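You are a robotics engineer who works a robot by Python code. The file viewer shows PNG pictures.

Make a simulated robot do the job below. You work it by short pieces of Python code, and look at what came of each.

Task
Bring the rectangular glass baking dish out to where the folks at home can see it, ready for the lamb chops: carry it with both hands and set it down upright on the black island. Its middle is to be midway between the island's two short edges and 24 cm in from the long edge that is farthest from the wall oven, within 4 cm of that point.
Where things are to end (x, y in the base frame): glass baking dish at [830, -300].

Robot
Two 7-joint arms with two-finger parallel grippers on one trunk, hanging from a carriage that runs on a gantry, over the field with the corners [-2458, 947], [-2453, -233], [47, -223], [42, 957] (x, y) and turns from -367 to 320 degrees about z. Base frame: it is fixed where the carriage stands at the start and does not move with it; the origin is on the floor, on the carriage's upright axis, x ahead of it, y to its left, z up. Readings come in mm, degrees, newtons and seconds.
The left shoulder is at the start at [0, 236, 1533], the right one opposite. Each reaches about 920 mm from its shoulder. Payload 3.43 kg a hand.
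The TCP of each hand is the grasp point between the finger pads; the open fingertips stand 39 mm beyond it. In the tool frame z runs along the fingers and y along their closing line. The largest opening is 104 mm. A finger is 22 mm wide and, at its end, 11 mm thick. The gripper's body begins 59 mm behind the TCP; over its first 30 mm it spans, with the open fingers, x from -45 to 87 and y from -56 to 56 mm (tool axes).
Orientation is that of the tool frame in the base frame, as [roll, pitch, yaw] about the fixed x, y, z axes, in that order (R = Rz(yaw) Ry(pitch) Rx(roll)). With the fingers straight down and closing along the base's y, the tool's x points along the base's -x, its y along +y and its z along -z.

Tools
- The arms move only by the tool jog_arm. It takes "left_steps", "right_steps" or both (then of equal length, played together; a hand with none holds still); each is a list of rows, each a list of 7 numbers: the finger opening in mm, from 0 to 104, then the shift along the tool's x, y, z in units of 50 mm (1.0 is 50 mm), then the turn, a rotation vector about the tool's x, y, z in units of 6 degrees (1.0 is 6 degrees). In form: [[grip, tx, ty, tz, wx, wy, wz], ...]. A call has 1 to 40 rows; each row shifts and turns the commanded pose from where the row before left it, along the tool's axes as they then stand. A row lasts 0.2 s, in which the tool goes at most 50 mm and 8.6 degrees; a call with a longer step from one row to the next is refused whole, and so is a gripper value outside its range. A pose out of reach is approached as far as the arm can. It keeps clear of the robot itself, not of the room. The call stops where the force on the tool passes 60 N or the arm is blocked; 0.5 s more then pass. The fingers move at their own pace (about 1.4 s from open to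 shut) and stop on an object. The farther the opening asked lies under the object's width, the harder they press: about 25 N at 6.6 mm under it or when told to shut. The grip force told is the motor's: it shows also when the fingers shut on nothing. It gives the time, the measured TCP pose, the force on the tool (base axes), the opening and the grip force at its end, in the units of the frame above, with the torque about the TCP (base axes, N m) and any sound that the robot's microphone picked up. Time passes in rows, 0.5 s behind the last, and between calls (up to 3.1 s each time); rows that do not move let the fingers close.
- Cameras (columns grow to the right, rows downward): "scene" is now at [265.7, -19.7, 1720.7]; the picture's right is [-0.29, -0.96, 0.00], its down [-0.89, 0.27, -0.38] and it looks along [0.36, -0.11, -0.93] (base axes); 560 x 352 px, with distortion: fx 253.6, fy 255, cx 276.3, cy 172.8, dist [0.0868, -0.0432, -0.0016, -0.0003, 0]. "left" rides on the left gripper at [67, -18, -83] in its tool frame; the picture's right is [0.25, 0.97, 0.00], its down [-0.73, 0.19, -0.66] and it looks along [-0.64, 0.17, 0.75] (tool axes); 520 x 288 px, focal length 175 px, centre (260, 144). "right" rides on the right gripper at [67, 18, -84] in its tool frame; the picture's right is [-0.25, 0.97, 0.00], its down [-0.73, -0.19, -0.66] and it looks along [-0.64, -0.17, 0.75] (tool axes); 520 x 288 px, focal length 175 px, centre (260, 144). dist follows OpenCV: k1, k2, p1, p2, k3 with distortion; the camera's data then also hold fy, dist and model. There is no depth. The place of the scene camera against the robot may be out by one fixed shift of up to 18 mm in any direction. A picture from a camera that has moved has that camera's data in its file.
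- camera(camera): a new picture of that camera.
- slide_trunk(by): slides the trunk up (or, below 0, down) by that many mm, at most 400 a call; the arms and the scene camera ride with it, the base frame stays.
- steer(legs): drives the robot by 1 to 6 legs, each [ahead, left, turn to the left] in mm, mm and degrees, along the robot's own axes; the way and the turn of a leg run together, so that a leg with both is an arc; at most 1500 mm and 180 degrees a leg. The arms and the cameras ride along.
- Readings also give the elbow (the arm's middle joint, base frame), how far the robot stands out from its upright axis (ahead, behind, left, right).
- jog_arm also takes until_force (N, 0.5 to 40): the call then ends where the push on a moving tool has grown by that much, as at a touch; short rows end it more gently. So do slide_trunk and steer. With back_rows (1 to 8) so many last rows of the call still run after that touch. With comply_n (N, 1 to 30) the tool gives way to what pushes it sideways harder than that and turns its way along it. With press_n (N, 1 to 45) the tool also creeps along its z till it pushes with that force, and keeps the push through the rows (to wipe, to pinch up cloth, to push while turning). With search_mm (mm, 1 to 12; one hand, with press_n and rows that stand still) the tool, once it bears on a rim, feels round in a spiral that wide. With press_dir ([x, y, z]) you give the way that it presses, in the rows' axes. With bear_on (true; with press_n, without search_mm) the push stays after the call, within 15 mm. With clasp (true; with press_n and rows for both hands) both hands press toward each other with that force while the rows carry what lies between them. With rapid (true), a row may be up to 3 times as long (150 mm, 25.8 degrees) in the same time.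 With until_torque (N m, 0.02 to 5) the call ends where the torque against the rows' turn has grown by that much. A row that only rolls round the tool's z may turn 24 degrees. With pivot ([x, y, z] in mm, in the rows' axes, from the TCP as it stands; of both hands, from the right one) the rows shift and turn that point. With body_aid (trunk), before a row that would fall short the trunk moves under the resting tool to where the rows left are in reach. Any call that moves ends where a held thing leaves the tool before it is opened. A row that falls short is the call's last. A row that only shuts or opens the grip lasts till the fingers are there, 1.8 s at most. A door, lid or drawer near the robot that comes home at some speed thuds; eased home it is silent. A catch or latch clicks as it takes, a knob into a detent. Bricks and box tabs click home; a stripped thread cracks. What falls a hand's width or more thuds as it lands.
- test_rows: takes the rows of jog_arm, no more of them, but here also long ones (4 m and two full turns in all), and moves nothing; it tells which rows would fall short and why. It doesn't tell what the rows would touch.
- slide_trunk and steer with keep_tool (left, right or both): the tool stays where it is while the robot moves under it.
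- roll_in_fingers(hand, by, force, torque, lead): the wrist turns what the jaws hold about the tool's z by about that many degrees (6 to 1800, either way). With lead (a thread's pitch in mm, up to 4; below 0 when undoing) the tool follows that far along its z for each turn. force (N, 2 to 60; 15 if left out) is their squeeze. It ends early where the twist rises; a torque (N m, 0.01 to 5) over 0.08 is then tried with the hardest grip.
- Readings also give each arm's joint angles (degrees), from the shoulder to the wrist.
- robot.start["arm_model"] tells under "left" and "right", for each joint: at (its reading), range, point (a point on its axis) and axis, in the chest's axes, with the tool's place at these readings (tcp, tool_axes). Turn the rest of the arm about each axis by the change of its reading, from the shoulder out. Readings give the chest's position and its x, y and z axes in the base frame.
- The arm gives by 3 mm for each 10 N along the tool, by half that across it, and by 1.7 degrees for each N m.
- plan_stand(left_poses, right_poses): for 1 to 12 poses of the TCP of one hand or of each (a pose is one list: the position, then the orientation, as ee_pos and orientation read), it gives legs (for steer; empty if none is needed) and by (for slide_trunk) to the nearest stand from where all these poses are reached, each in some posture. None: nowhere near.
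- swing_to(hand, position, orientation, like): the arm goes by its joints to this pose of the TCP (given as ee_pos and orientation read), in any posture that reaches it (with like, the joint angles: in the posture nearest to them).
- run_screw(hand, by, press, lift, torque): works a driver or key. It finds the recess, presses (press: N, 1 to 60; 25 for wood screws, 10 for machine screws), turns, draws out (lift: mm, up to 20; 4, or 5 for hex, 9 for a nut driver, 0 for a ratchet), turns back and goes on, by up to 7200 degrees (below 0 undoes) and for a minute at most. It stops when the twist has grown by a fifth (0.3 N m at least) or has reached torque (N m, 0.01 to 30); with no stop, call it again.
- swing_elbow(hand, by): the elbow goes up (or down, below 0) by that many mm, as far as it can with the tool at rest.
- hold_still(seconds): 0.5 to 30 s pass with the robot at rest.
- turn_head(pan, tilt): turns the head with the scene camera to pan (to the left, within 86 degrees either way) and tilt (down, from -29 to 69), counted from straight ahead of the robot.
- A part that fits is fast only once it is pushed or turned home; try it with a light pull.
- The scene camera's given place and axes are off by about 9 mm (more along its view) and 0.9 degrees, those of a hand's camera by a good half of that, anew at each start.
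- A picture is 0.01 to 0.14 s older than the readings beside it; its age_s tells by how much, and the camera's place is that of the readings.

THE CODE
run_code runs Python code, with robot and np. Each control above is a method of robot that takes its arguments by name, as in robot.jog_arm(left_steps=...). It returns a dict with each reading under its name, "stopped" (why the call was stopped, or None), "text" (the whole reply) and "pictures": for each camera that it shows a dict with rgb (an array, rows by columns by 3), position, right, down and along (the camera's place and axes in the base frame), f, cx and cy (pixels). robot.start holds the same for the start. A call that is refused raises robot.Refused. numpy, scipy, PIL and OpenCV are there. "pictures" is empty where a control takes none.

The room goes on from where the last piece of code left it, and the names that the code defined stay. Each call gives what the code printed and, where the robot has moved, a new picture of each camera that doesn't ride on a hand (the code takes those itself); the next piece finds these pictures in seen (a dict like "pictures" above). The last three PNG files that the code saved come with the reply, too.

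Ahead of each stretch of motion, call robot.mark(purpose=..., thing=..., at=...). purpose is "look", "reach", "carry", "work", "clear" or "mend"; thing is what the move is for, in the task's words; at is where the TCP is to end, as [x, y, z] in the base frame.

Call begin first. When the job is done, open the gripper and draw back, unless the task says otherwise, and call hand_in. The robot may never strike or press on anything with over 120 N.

Request:
begin()

```text
The code runs in /workdir/runs/start0.
clock: 0.0
left_ee_pos: [509.5, -21.6, 1220.1]
left_orientation: [-179.9, 0.0, -179.9]
left_force: [0.3, 0.3, 1.1]
left_moment: [-0.01, -0.01, 0.02]
left_grip_width: 103.9
left_grip_force: 0.0
left_joint angles: [-26.7, 36.1, -0.2, 81.8, 107.4, 162.2, 134.1]
left_elbow: [198.7, 135.5, 1294.8]
right_ee_pos: [331.7, -447.3, 1256.0]
right_orientation: [-180.0, 0.0, 180.0]
right_force: [1.1, -0.7, 0.0]
right_moment: [-0.01, -0.01, 0.01]
right_grip_width: 103.7
right_grip_force: 0.1
right_joint angles: [32.5, -38.8, 86.7, 70.2, 105.8, 163.9, 73.3]
right_elbow: [39.0, -258.9, 1326.4]
trunk travel left (down, up): [-547.0, 93.0]
robot x, y, heading: [-0.6, -0.8, 0.0]
stands out: [574.0, 176.0, 331.0, 513.0]
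chest position: [0.4, 0.1, 1532.4]
chest axes: [[1.0, 0.0, 0.0], [0.0, 1.0, 0.0], [0.0, 0.0, 1.0]]
head pan, tilt: [-16.7, 67.9]
at 0 s; pictures: scene
```

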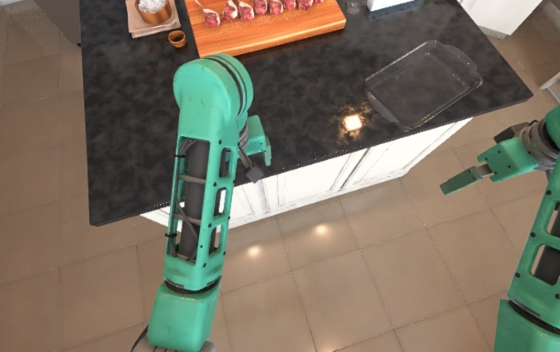

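```python
from PIL import Image
import cv2, json
print({k:(v if k not in('pictures',) else None) for k,v in robot.start.items()})
def save(p,name,s=2):
    im=Image.fromarray(p['rgb']); im=im.resize((im.width*s,im.height*s),Image.LANCZOS); im.save(name)
P={}
for c in ['scene','left','right']:
    r=robot.camera(camera=c)
    P[c]=r['pictures'][c]
    print(c,{k:v for k,v in P[c].items() if k!='rgb'})
    save(P[c],c+'0.png',3 if c=='scene' else 2)
```

```text
{'stopped': None, 'text': 'clock: 0.0\nleft_ee_pos: [509.5, -21.6, 1220.1]\nleft_orientation: [-179.9, 0.0, -179.9]\nleft_force: [0.3, 0.3, 1.1]\nleft_moment: [-0.01, -0.01, 0.02]\nleft_grip_width: 103.9\nleft_grip_force: 0.0\nleft_joint angles: [-26.7, 36.1, -0.2, 81.8, 107.4, 162.2, 134.1]\nleft_elbow: [198.7, 135.5, 1294.8]\nright_ee_pos: [331.7, -447.3, 1256.0]\nright_orientation: [-180.0, 0.0, 180.0]\nright_force: [1.1, -0.7, 0.0]\nright_moment: [-0.01, -0.01, 0.01]\nright_grip_width: 103.7\nright_grip_force: 0.1\nright_joint angles: [32.5, -38.8, 86.7, 70.2, 105.8, 163.9, 73.3]\nright_elbow: [39.0, -258.9, 1326.4]\ntrunk travel left (down, up): [-547.0, 93.0]\nrobot x, y, heading: [-0.6, -0.8, 0.0]\nstands out: [574.0, 176.0, 331.0, 513.0]\nchest position: [0.4, 0.1, 1532.4]\nchest axes: [[1.0, 0.0, 0.0], [0.0, 1.0, 0.0], [0.0, 0.0, 1.0]]\nhead pan, tilt: [-16.7, 67.9]', 'clock': 0.0, 'left_ee_pos': [509.5, -21.6, 1220.1], 'left_orientation': [-179.9, 0.0, -179.9], 'left_force': [0.3, 0.3, 1.1], 'left_moment': [-0.01, -0.01, 0.02], 'left_grip_width': 103.9, 'left_grip_force': 0.0, 'left_joint angles': [-26.7, 36.1, -0.2, 81.8, 107.4, 162.2, 134.1], 'left_elbow': [198.7, 135.5, 1294.8], 'right_ee_pos': [331.7, -447.3, 1256.0], 'right_orientation': [-180.0, 0.0, 180.0], 'right_force': [1.1, -0.7, 0.0], 'right_moment':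 [-0.01, -0.01, 0.01], 'right_grip_width': 103.7, 'right_grip_force': 0.1, 'right_joint angles': [32.5, -38.8, 86.7, 70.2, 105.8, 163.9, 73.3], 'right_elbow': [39.0, -258.9, 1326.4], 'trunk travel left (down, up)': [-547.0, 93.0], 'robot x, y, heading': [-0.6, -0.8, 0.0], 'stands out': [574.0, 176.0, 331.0, 513.0], 'chest position': [0.4, 0.1, 1532.4], 'chest axes': [[1.0, 0.0, 0.0], [0.0, 1.0, 0.0], [0.0, 0.0, 1.0]], 'head pan, tilt': [-16.7, 67.9], 'pictures': None, 'arm_model': {'left': {'at': [-26.69, 36.06, -0.23, 81.85, 107.45, 162.19, 134.14], 'range': [[-107.0, 107.0], [-66.0, 124.0], [-26.0, 95.0], [2.0, 147.0], [-164.0, 164.0], [-164.0, 164.0], [-172.0, 172.0]], 'point': [[0.0, 235.9, 102.8], [0.0, 235.9, 0.0], [85.0, 193.2, -130.7], [196.8, 137.0, -239.8], [307.7, 81.2, -217.1], [510.3, -20.6, -98.1], [510.4, -20.7, -168.1]], 'axis': [[0.0, 0.0, 1.0], [-0.4492, -0.8935, 0.0], [-0.4492, -0.8935, 0.0], [-0.4492, -0.8935, 0.0], [-0.7912, 0.3978, -0.4645], [-0.622, 0.6033, 0.4992], [-0.0004, 0.0012, 1.0]], 'slides': [False, False, False, False, False, False, False], 'tcp': [510.4, -20.9, -312.6], 'tool_axes': [[-1.0, -0.0005, -0.0004], [-0.0005, 1.0, -0.0012], [0.0004, -0.0012, -1.0]]}, 'right': {'at': [32.49, -38.82, 86.67, 70.19, 105.82, 163.87, 73.33], 'range': [[-107.0, 107.0], [-66.0, 124.0], [-26.0, 95.0], [2.0, 147.0], [-164.0, 164.0], [-164.0, 164.0], [-172.0, 172.0]], 'point': [[0.0, -235.9, 102.8], [0.0, -235.9, 0.0], [-85.5, -181.5, -126.0], [36.9, -259.4, -206.7], [141.5, -326.0, -183.1], [332.1, -447.4, -62.7], [332.1, -447.4, -132.7]], 'axis': [[0.0, 0.0, -1.0], [-0.5371, -0.8435, 0.0], [-0.5371, -0.8435, 0.0], [-0.5371, -0.8435, 0.0], [0.7445, -0.4741, 0.4701], [0.8295, -0.2484, -0.5002], [0.0, 0.0, -1.0]], 'slides': [False, False, False, False, False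, False, False], 'tcp': [332.1, -447.4, -277.2], 'tool_axes': [[-1.0, 0.0, 0.0], [0.0, 1.0, 0.0], [0.0, 0.0, -1.0]]}}}
scene {'position': array([ 265.7,  -19.7, 1720.7]), 'right': array([-0.2874, -0.9578,  0.    ]), 'down': array([-0.8877,  0.2663, -0.3757]), 'along': array([ 0.3598, -0.108 , -0.9268]), 'f': 253.6, 'cx': 276.3, 'cy': 172.8, 'fy': 255.0, 'dist': array([ 0.0868, -0.0432, -0.0016, -0.0003,  0.    ]), 'model': 'radial', 'age_s': 0.052}
left {'position': array([ 443.5,  -38.8, 1304.4]), 'right': array([-2.528e-01,  9.676e-01, -5.000e-04]), 'down': array([0.7293, 0.1909, 0.657 ]), 'along': array([ 0.6358,  0.1657, -0.7539]), 'f': 175.0, 'cx': 260.0, 'cy': 144.0, 'age_s': 0.05}
right {'position': array([ 265.1, -429.5, 1338.8]), 'right': array([ 0.2538,  0.9673, -0.0021]), 'down': array([ 0.7288, -0.1899,  0.6578]), 'along': array([ 0.6359, -0.1685, -0.7532]), 'f': 175.0, 'cx': 260.0, 'cy': 144.0, 'age_s': 0.046}
at 0 s; pictures: scene0.png, left0.png, right0.png
```

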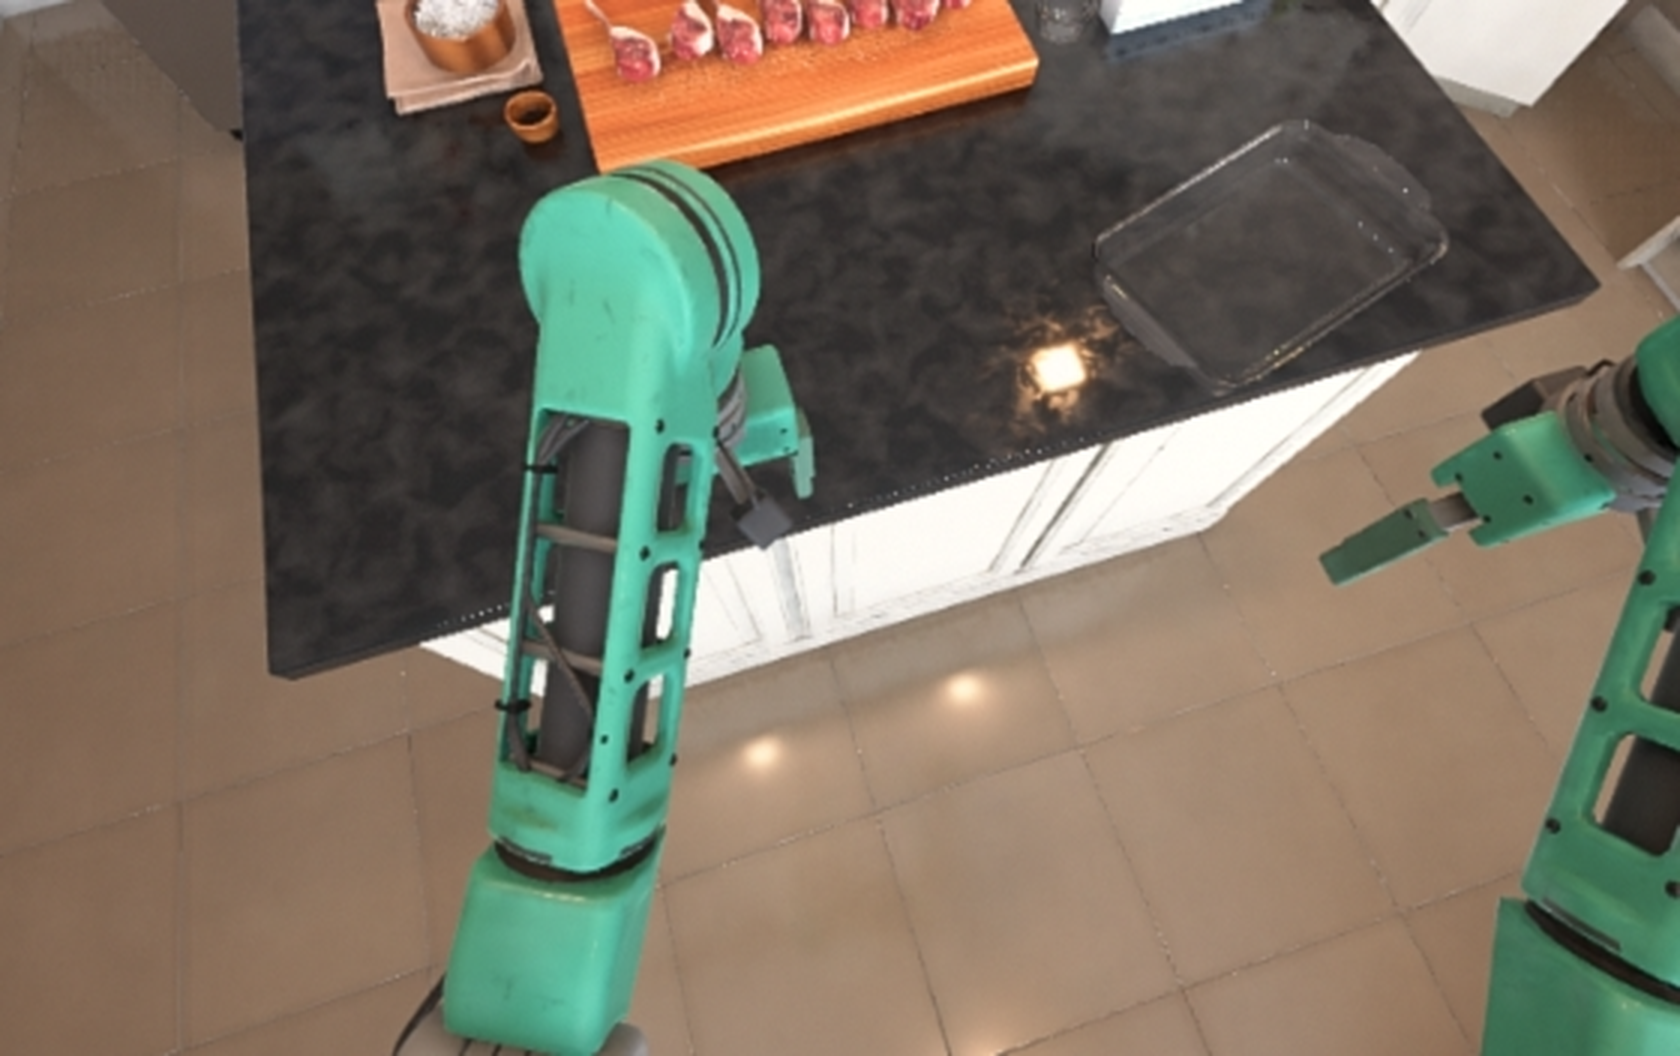

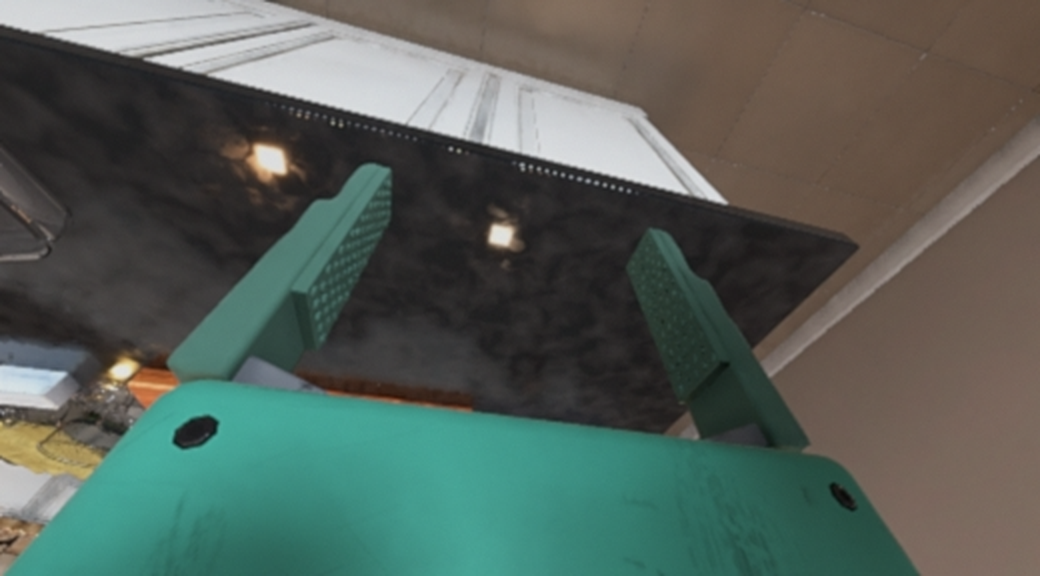

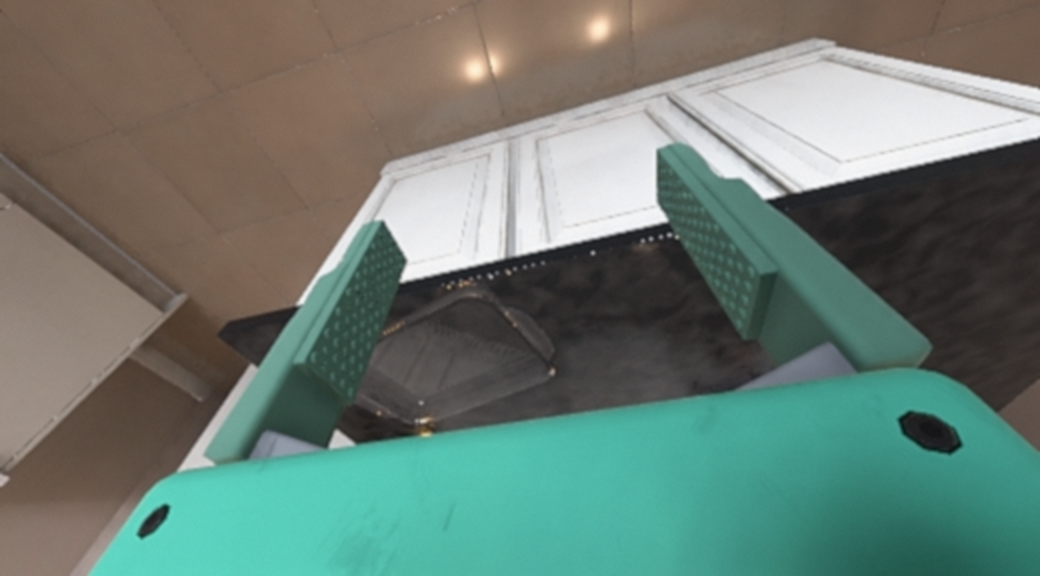

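```python
from scipy.spatial.transform import Rotation as Rot
def Kof(p): return np.array([[p['f'],0,p['cx']],[0,p.get('fy',p['f']),p['cy']],[0,0,1.]])
def Rof(p):
    R=np.array([p['right'],p['down'],p['along']],float)
    u,s,vt=np.linalg.svd(R); return u@vt
def ray(p,u,v):
    d=p.get('dist',None)
    x=cv2.undistortPoints(np.array([[[u,v]]],float),Kof(p),None if d is None else np.array(d,float))[0,0]
    r=Rof(p).T@np.array([x[0],x[1],1.]); return r/np.linalg.norm(r)
def onz(p,u,v,z):
    r=ray(p,u,v); o=np.array(p['position'],float); return o+r*(z-o[2])/r[2]
def proj(p,X):
    X=np.atleast_2d(np.array(X,float)); Xc=(X-np.array(p['position']))@Rof(p).T
    d=p.get('dist',None)
    uv,_=cv2.projectPoints(Xc,np.zeros(3),np.zeros(3),Kof(p),np.zeros(5) if d is None else np.array(d,float)); return uv[:,0]
def tri(obs):
    A=np.zeros((3,3));b=np.zeros(3)
    for p,u,v in obs:
        r=ray(p,u,v);M=np.eye(3)-np.outer(r,r);A+=M;b+=M@np.array(p['position'])
    X=np.linalg.solve(A,b)
    return X,[np.round(proj(p,X)[0]-[u,v],1) for p,u,v in obs]
def crop(p,box,s,name,gamma=1.0,pts=None,lines=None,grid=10):
    from PIL import ImageDraw
    a=p['rgb'].astype(float)/255
    a=(a**gamma*255).clip(0,255).astype(np.uint8)
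    x0,y0,x1,y1=box
    im=Image.fromarray(a).crop(box).resize(((x1-x0)*s,(y1-y0)*s),Image.BICUBIC)
    d=ImageDraw.Draw(im)
    f=lambda u,v:((u-x0+.5)*s,(v-y0+.5)*s)
    for u in range((x0//grid+1)*grid,x1,grid):
        x,_=f(u,0); d.line([(x,0),(x,8)],fill='yellow'); d.text((x-8,9),str(u),fill='yellow')
    for v in range((y0//grid+1)*grid,y1,grid):
        _,y=f(0,v); d.line([(0,y),(8,y)],fill='yellow'); d.text((10,y-5),str(v),fill='yellow')
    if pts is not None:
        for u,v in pts:
            x,y=f(u,v); d.ellipse([x-2,y-2,x+2,y+2],outline='red')
    if lines is not None:
        for L,c in lines:
            d.line([f(u,v) for u,v in L],fill=c,width=1)
    im.save(name)
S,L,Rr=P['scene'],P['left'],P['right']
print(tri([(S,272/3-.5,672/3-.5),(L,858/2-.5,247/2-.5)]))
print(tri([(S,1598/3-.5,286/3-.5),(Rr,219/2-.5,335/2-.5)]))
crop(S,(350,25,545,145),8,'a.png',0.6)
crop(Rr,(100,120,300,230),8,'b.png',0.6)
crop(L,(0,50,110,160),8,'c.png',0.6)
```

```text
(array([595.71182044, 502.3360913 , 884.12519777]), [array([-0.1, -0.4]), array([ 0.2, -0.5])])
(array([  611.18955097, -1133.75596098,   892.20960129]), [array([-2.9,  0.7]), array([-2.6,  0.9])])
at 0 s; pictures: a.png, b.png, c.png
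```

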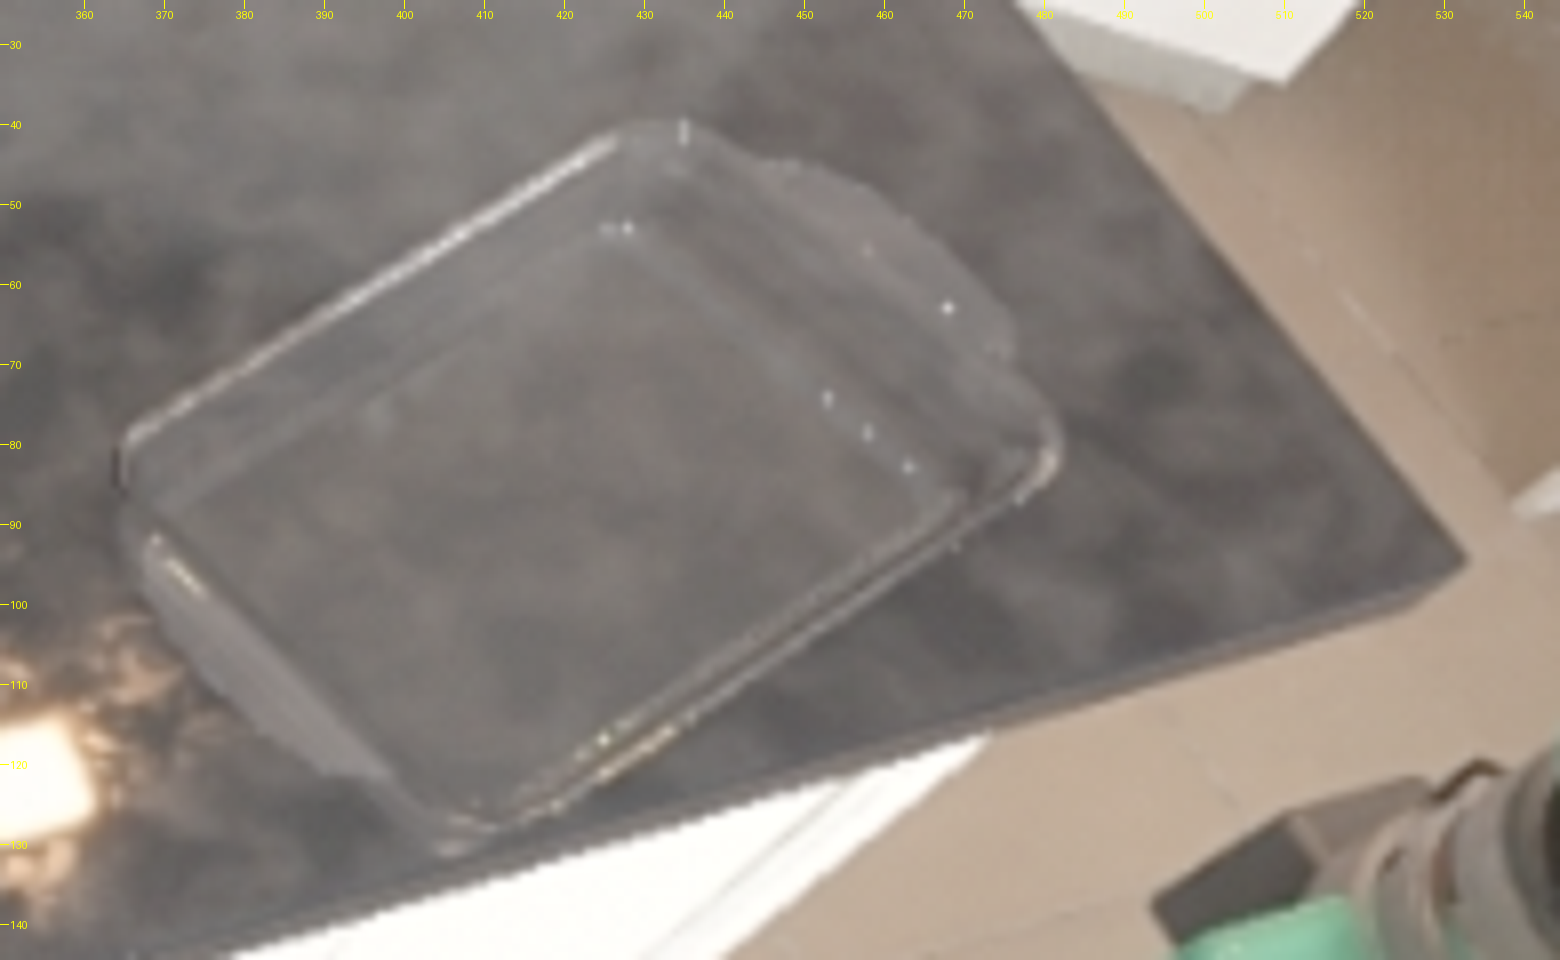

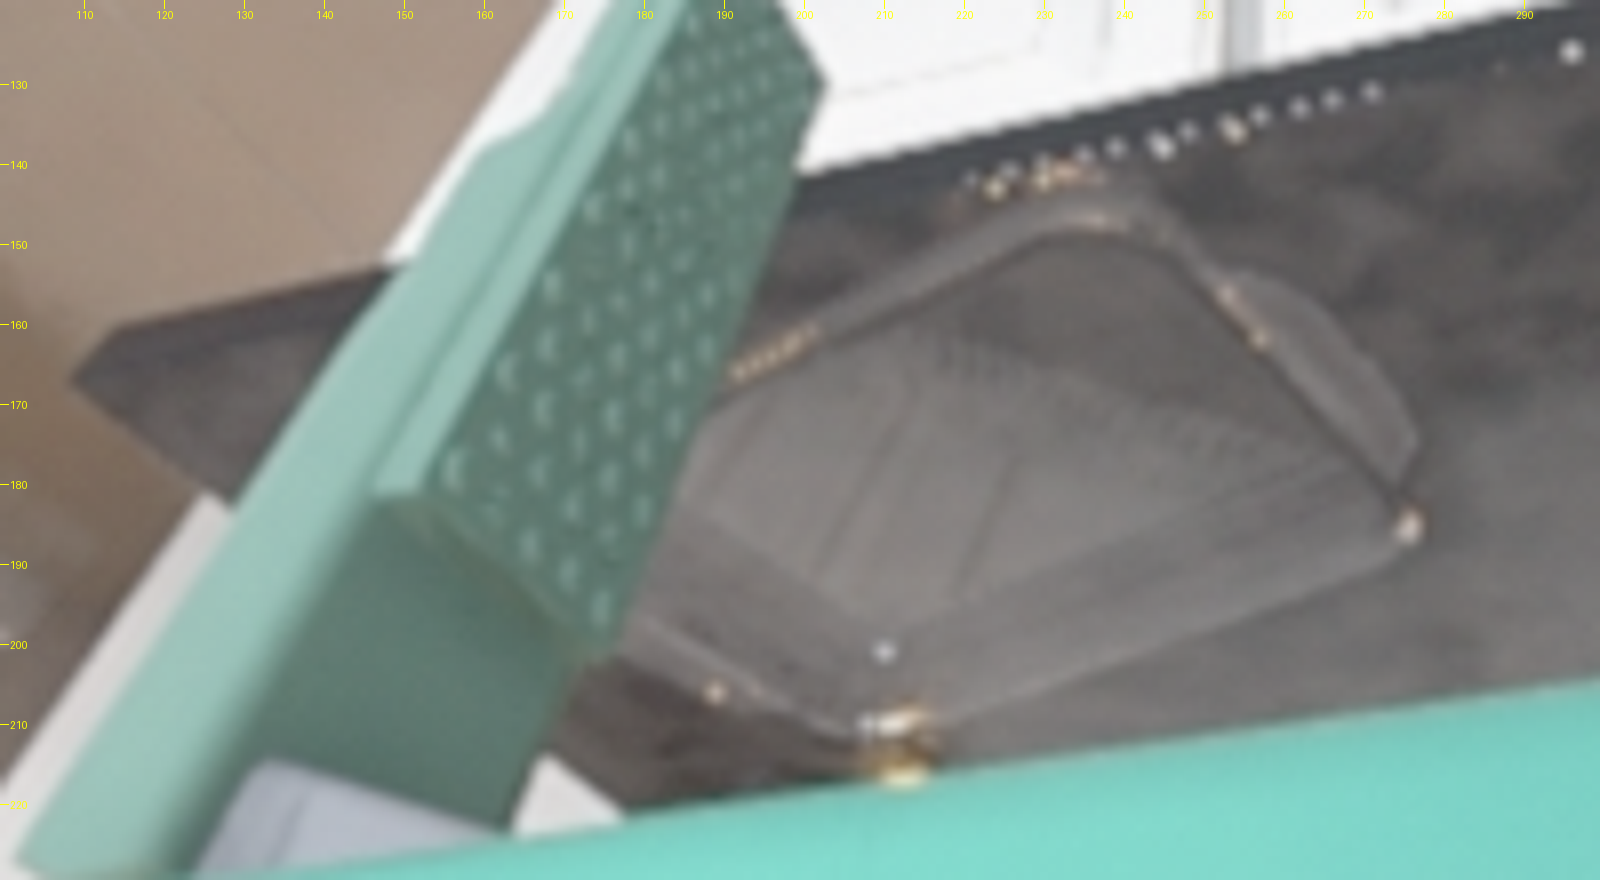

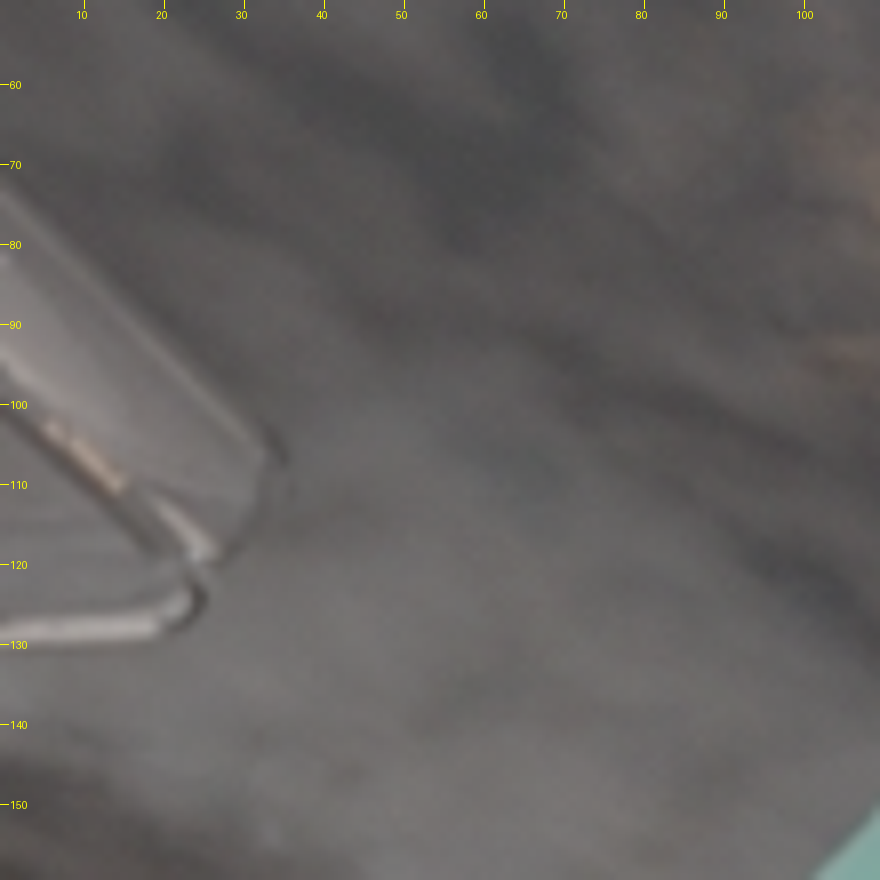

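```python
def topview(p,z,xr,yr,name,s=1.0,gamma=0.7,lines=None):
    from PIL import ImageDraw
    xs=np.arange(xr[1],xr[0],-1/s); ys=np.arange(yr[1],yr[0],-1/s)
    X,Y=np.meshgrid(xs,ys,indexing='ij')
    pts=np.stack([X.ravel(),Y.ravel(),np.full(X.size,z)],1)
    Xc=(pts-np.array(p['position']))@Rof(p).T
    x=Xc[:,0]/Xc[:,2]; y=Xc[:,1]/Xc[:,2]; r2=x*x+y*y
    if p.get('dist') is not None:
        k1,k2,p1,p2,k3=p['dist']; g=1+k1*r2+k2*r2*r2
        x,y=x*g+2*p1*x*y+p2*(r2+2*x*x), y*g+p1*(r2+2*y*y)+2*p2*x*y
        x[r2>2.2]=99
    x[Xc[:,2]<=0]=99
    u=(p['f']*x+p['cx']).reshape(X.shape).astype(np.float32); v=(p.get('fy',p['f'])*y+p['cy']).reshape(X.shape).astype(np.float32)
    a=cv2.remap(p['rgb'],u,v,cv2.INTER_CUBIC)
    a=((a/255.)**gamma*255).astype(np.uint8)
    im=Image.fromarray(a); d=ImageDraw.Draw(im)
    f=lambda x,y:((yr[1]-y)*s,(xr[1]-x)*s)
    for x in range(int(np.ceil(xr[0]/50))*50,xr[1],50):
        _,v=f(x,0); d.line([(0,v),(8,v)],fill='yellow'); d.text((10,v-5),str(x),fill='yellow')
    for y in range(int(np.ceil(yr[0]/50))*50,yr[1],50):
        u,_=f(0,y); d.line([(u,0),(u,8)],fill='yellow'); d.text((u-10,10),str(y),fill='yellow')
    if lines:
        for Ln,c in lines: d.line([f(q[0],q[1]) for q in Ln],fill=c)
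    im.save(name)
topview(S,895,(500,1450),(-1200,600),'a.png',1.0)
topview(S,945,(550,1000),(-1000,-400),'b.png',2.0)
topview(Rr,945,(550,1000),(-1000,-400),'c.png',2.0)
print(tri([(S,364.5,82),(Rr,276.5,186),(L,25,125)]))
print(tri([(S,432,39.5),(Rr,208,212)]))
print(tri([(S,409,128.5),(Rr,236,146)]))
```

```text
(array([ 806.89485709, -513.59598515,  962.86100114]), [array([-1.9,  1.3]), array([-1. ,  2.6]), array([-0.3, -2.4])])
(array([ 916.62841851, -842.96850895,  960.23396527]), [array([-1.8,  1.4]), array([-1.2,  1.2])])
(array([ 587.46876093, -591.19346148,  949.16785098]), [array([-0.7,  1. ]), array([-0.6,  1.1])])
at 0 s; pictures: a.png, b.png, c.png
```

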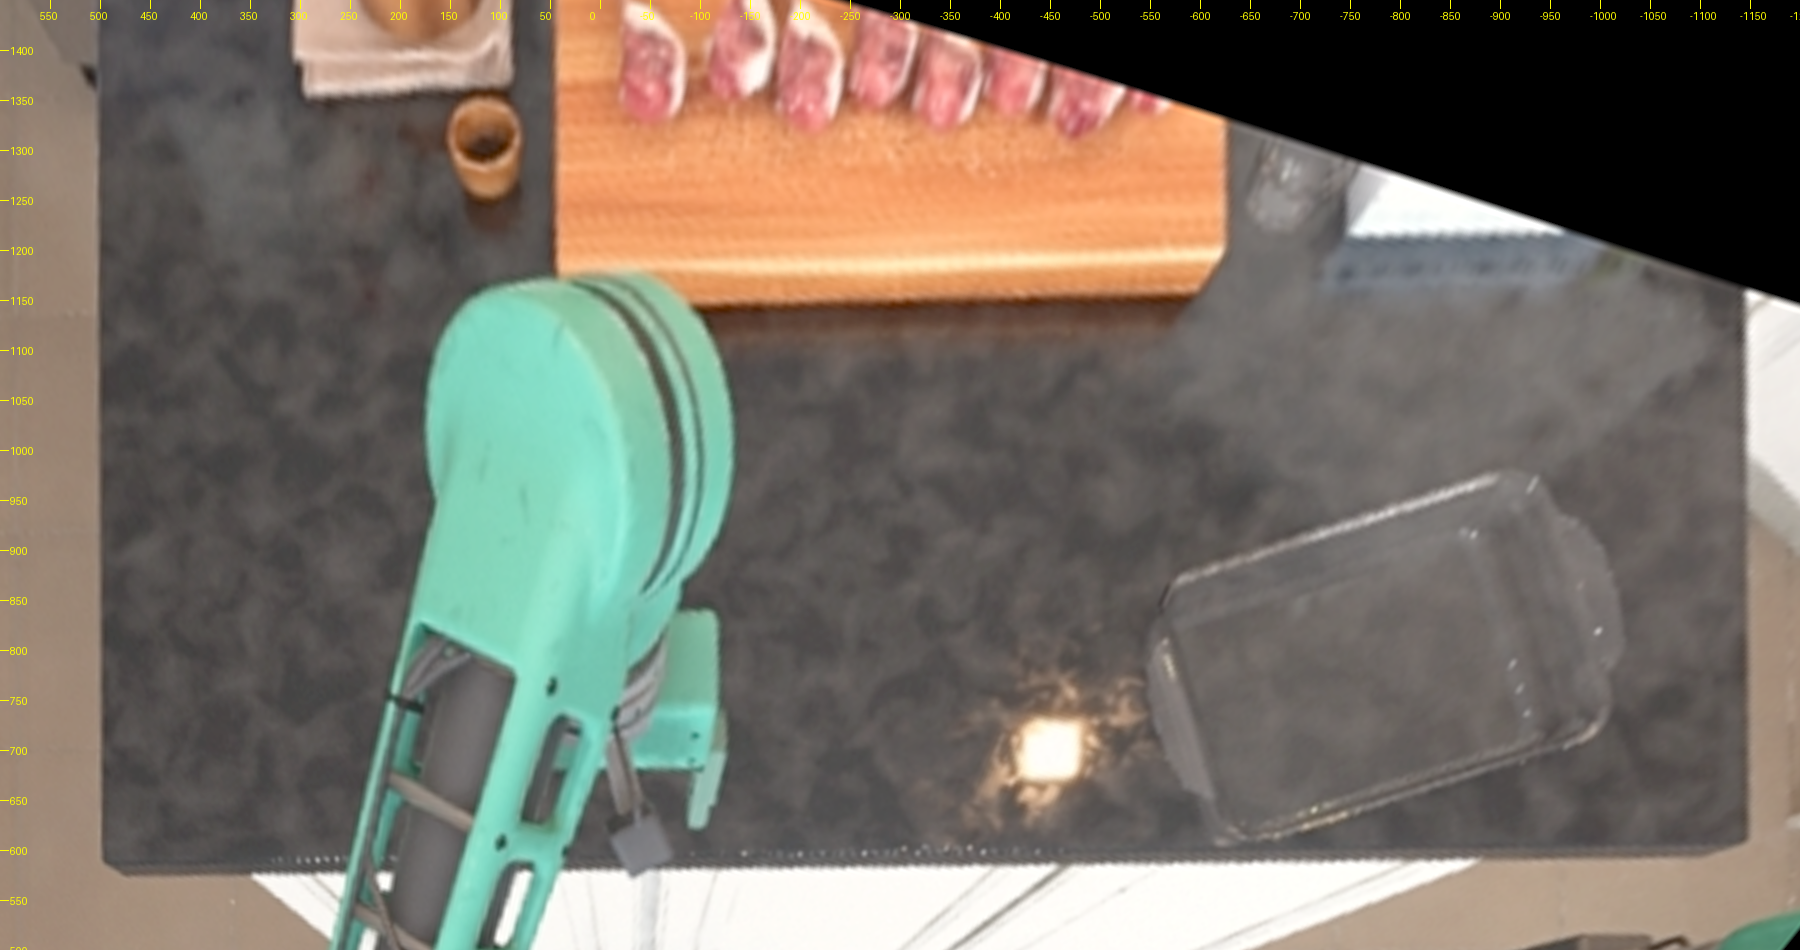

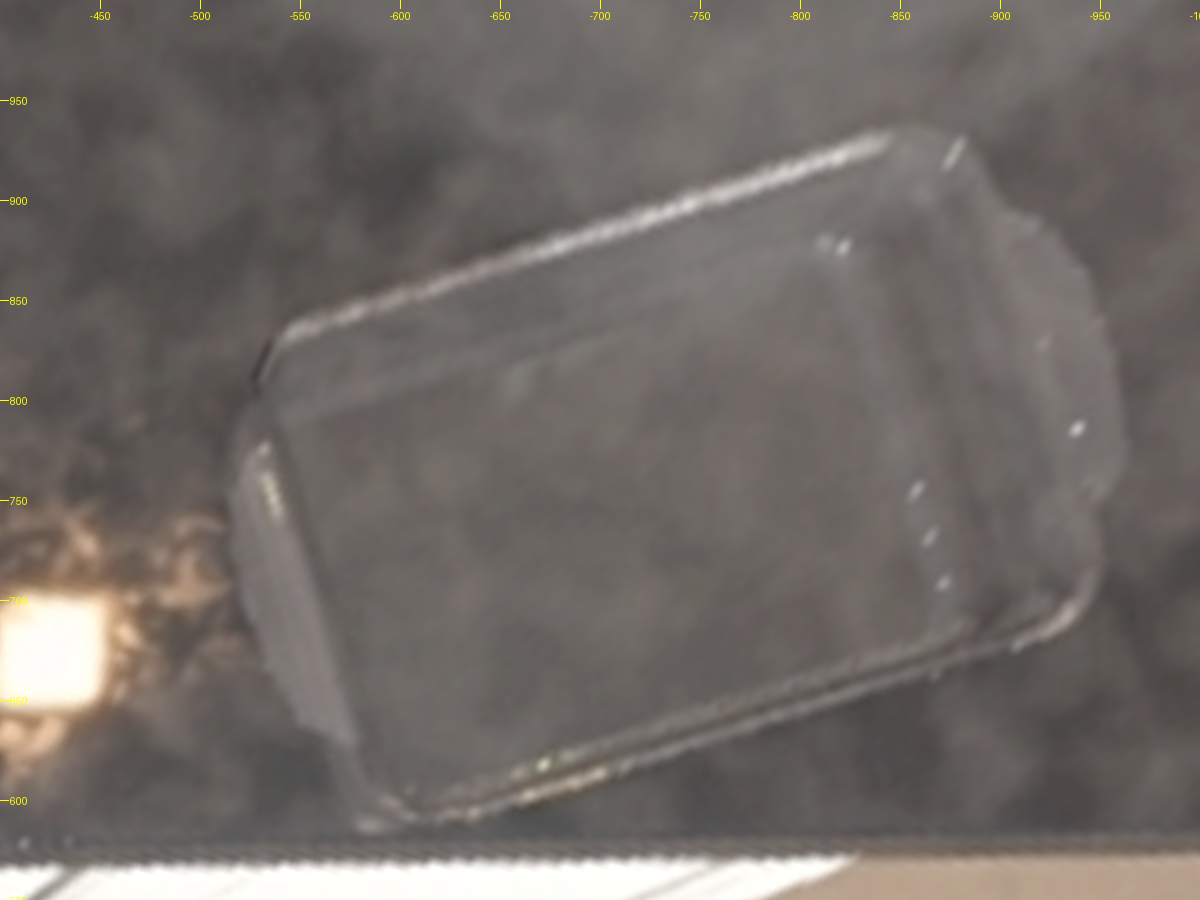

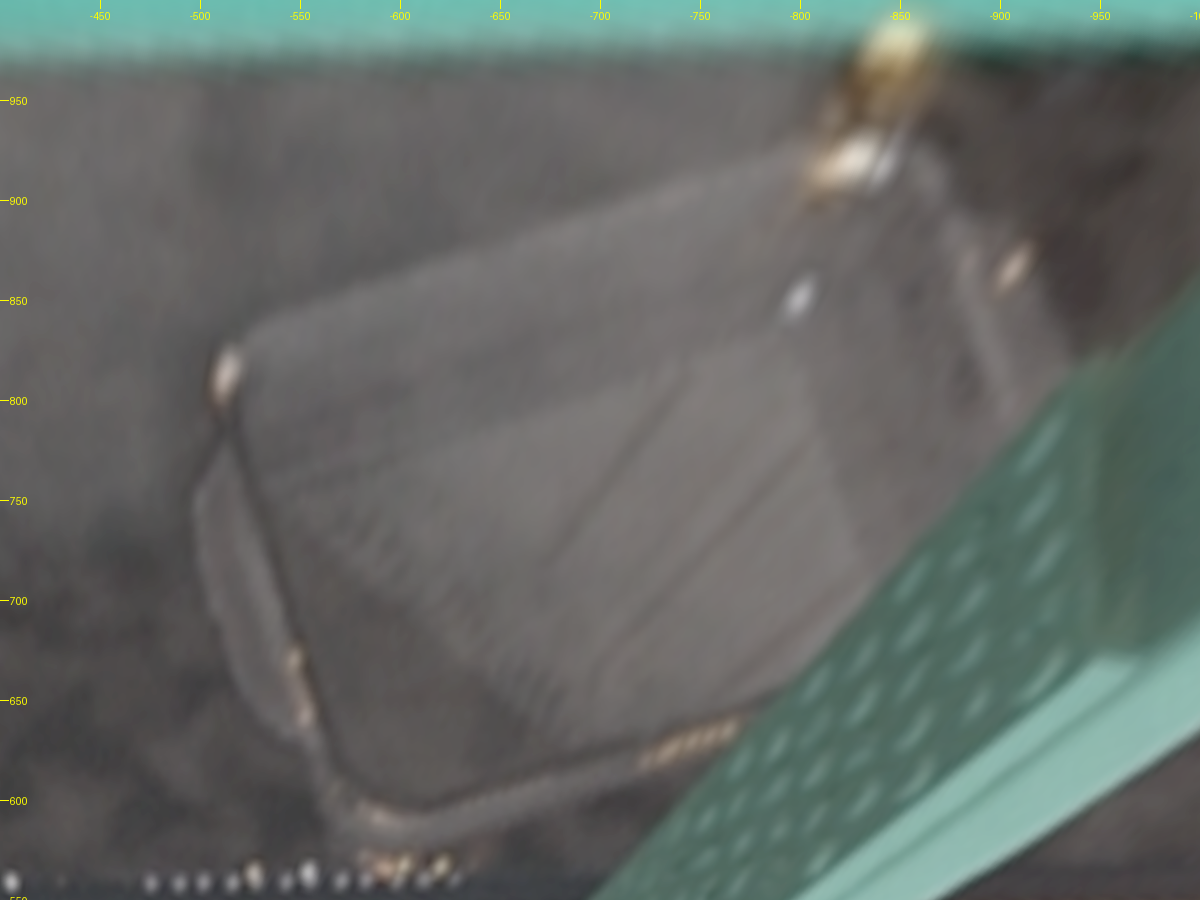

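```python
from scipy.optimize import least_squares
AM=robot.start['arm_model']
def fk(side,q,full=False):
    m=AM[side]; R=np.eye(3); t=np.zeros(3); pts=[]
    for i in range(7):
        a=np.array(m['axis'][i]); a/=np.linalg.norm(a); p=np.array(m['point'][i])
        pts.append(R@p+t)
        Ri=Rot.from_rotvec(a*np.radians(q[i]-m['at'][i])).as_matrix()
        t=t+R@(p-Ri@p); R=R@Ri
    T=R@np.array(m['tcp'])+t; Rt=R@np.array(m['tool_axes']).T
    return (T,Rt,np.array(pts)) if full else (T,Rt)
best=[]
for q3 in range(-26,40,2):
    for q4 in range(2,40,2):
        T,Rt,pts=fk('left',[0,80,q3,q4,0,0,0],True); best.append((np.linalg.norm(pts[5]-pts[1]),q3,q4))
print(sorted(best)[-3:])
crop(L,(120,60,400,230),6,'a.png',0.7)
crop(Rr,(130,50,410,220),6,'b.png',0.7)
crop(S,(420,90,560,220),9,'c.png',0.8)
```

```text
[(np.float64(706.0326689194312), -14, 18), (np.float64(706.0566018890585), -14, 20), (np.float64(706.0663103631214), -12, 18)]
at 0 s; pictures: a.png, b.png, c.png
```

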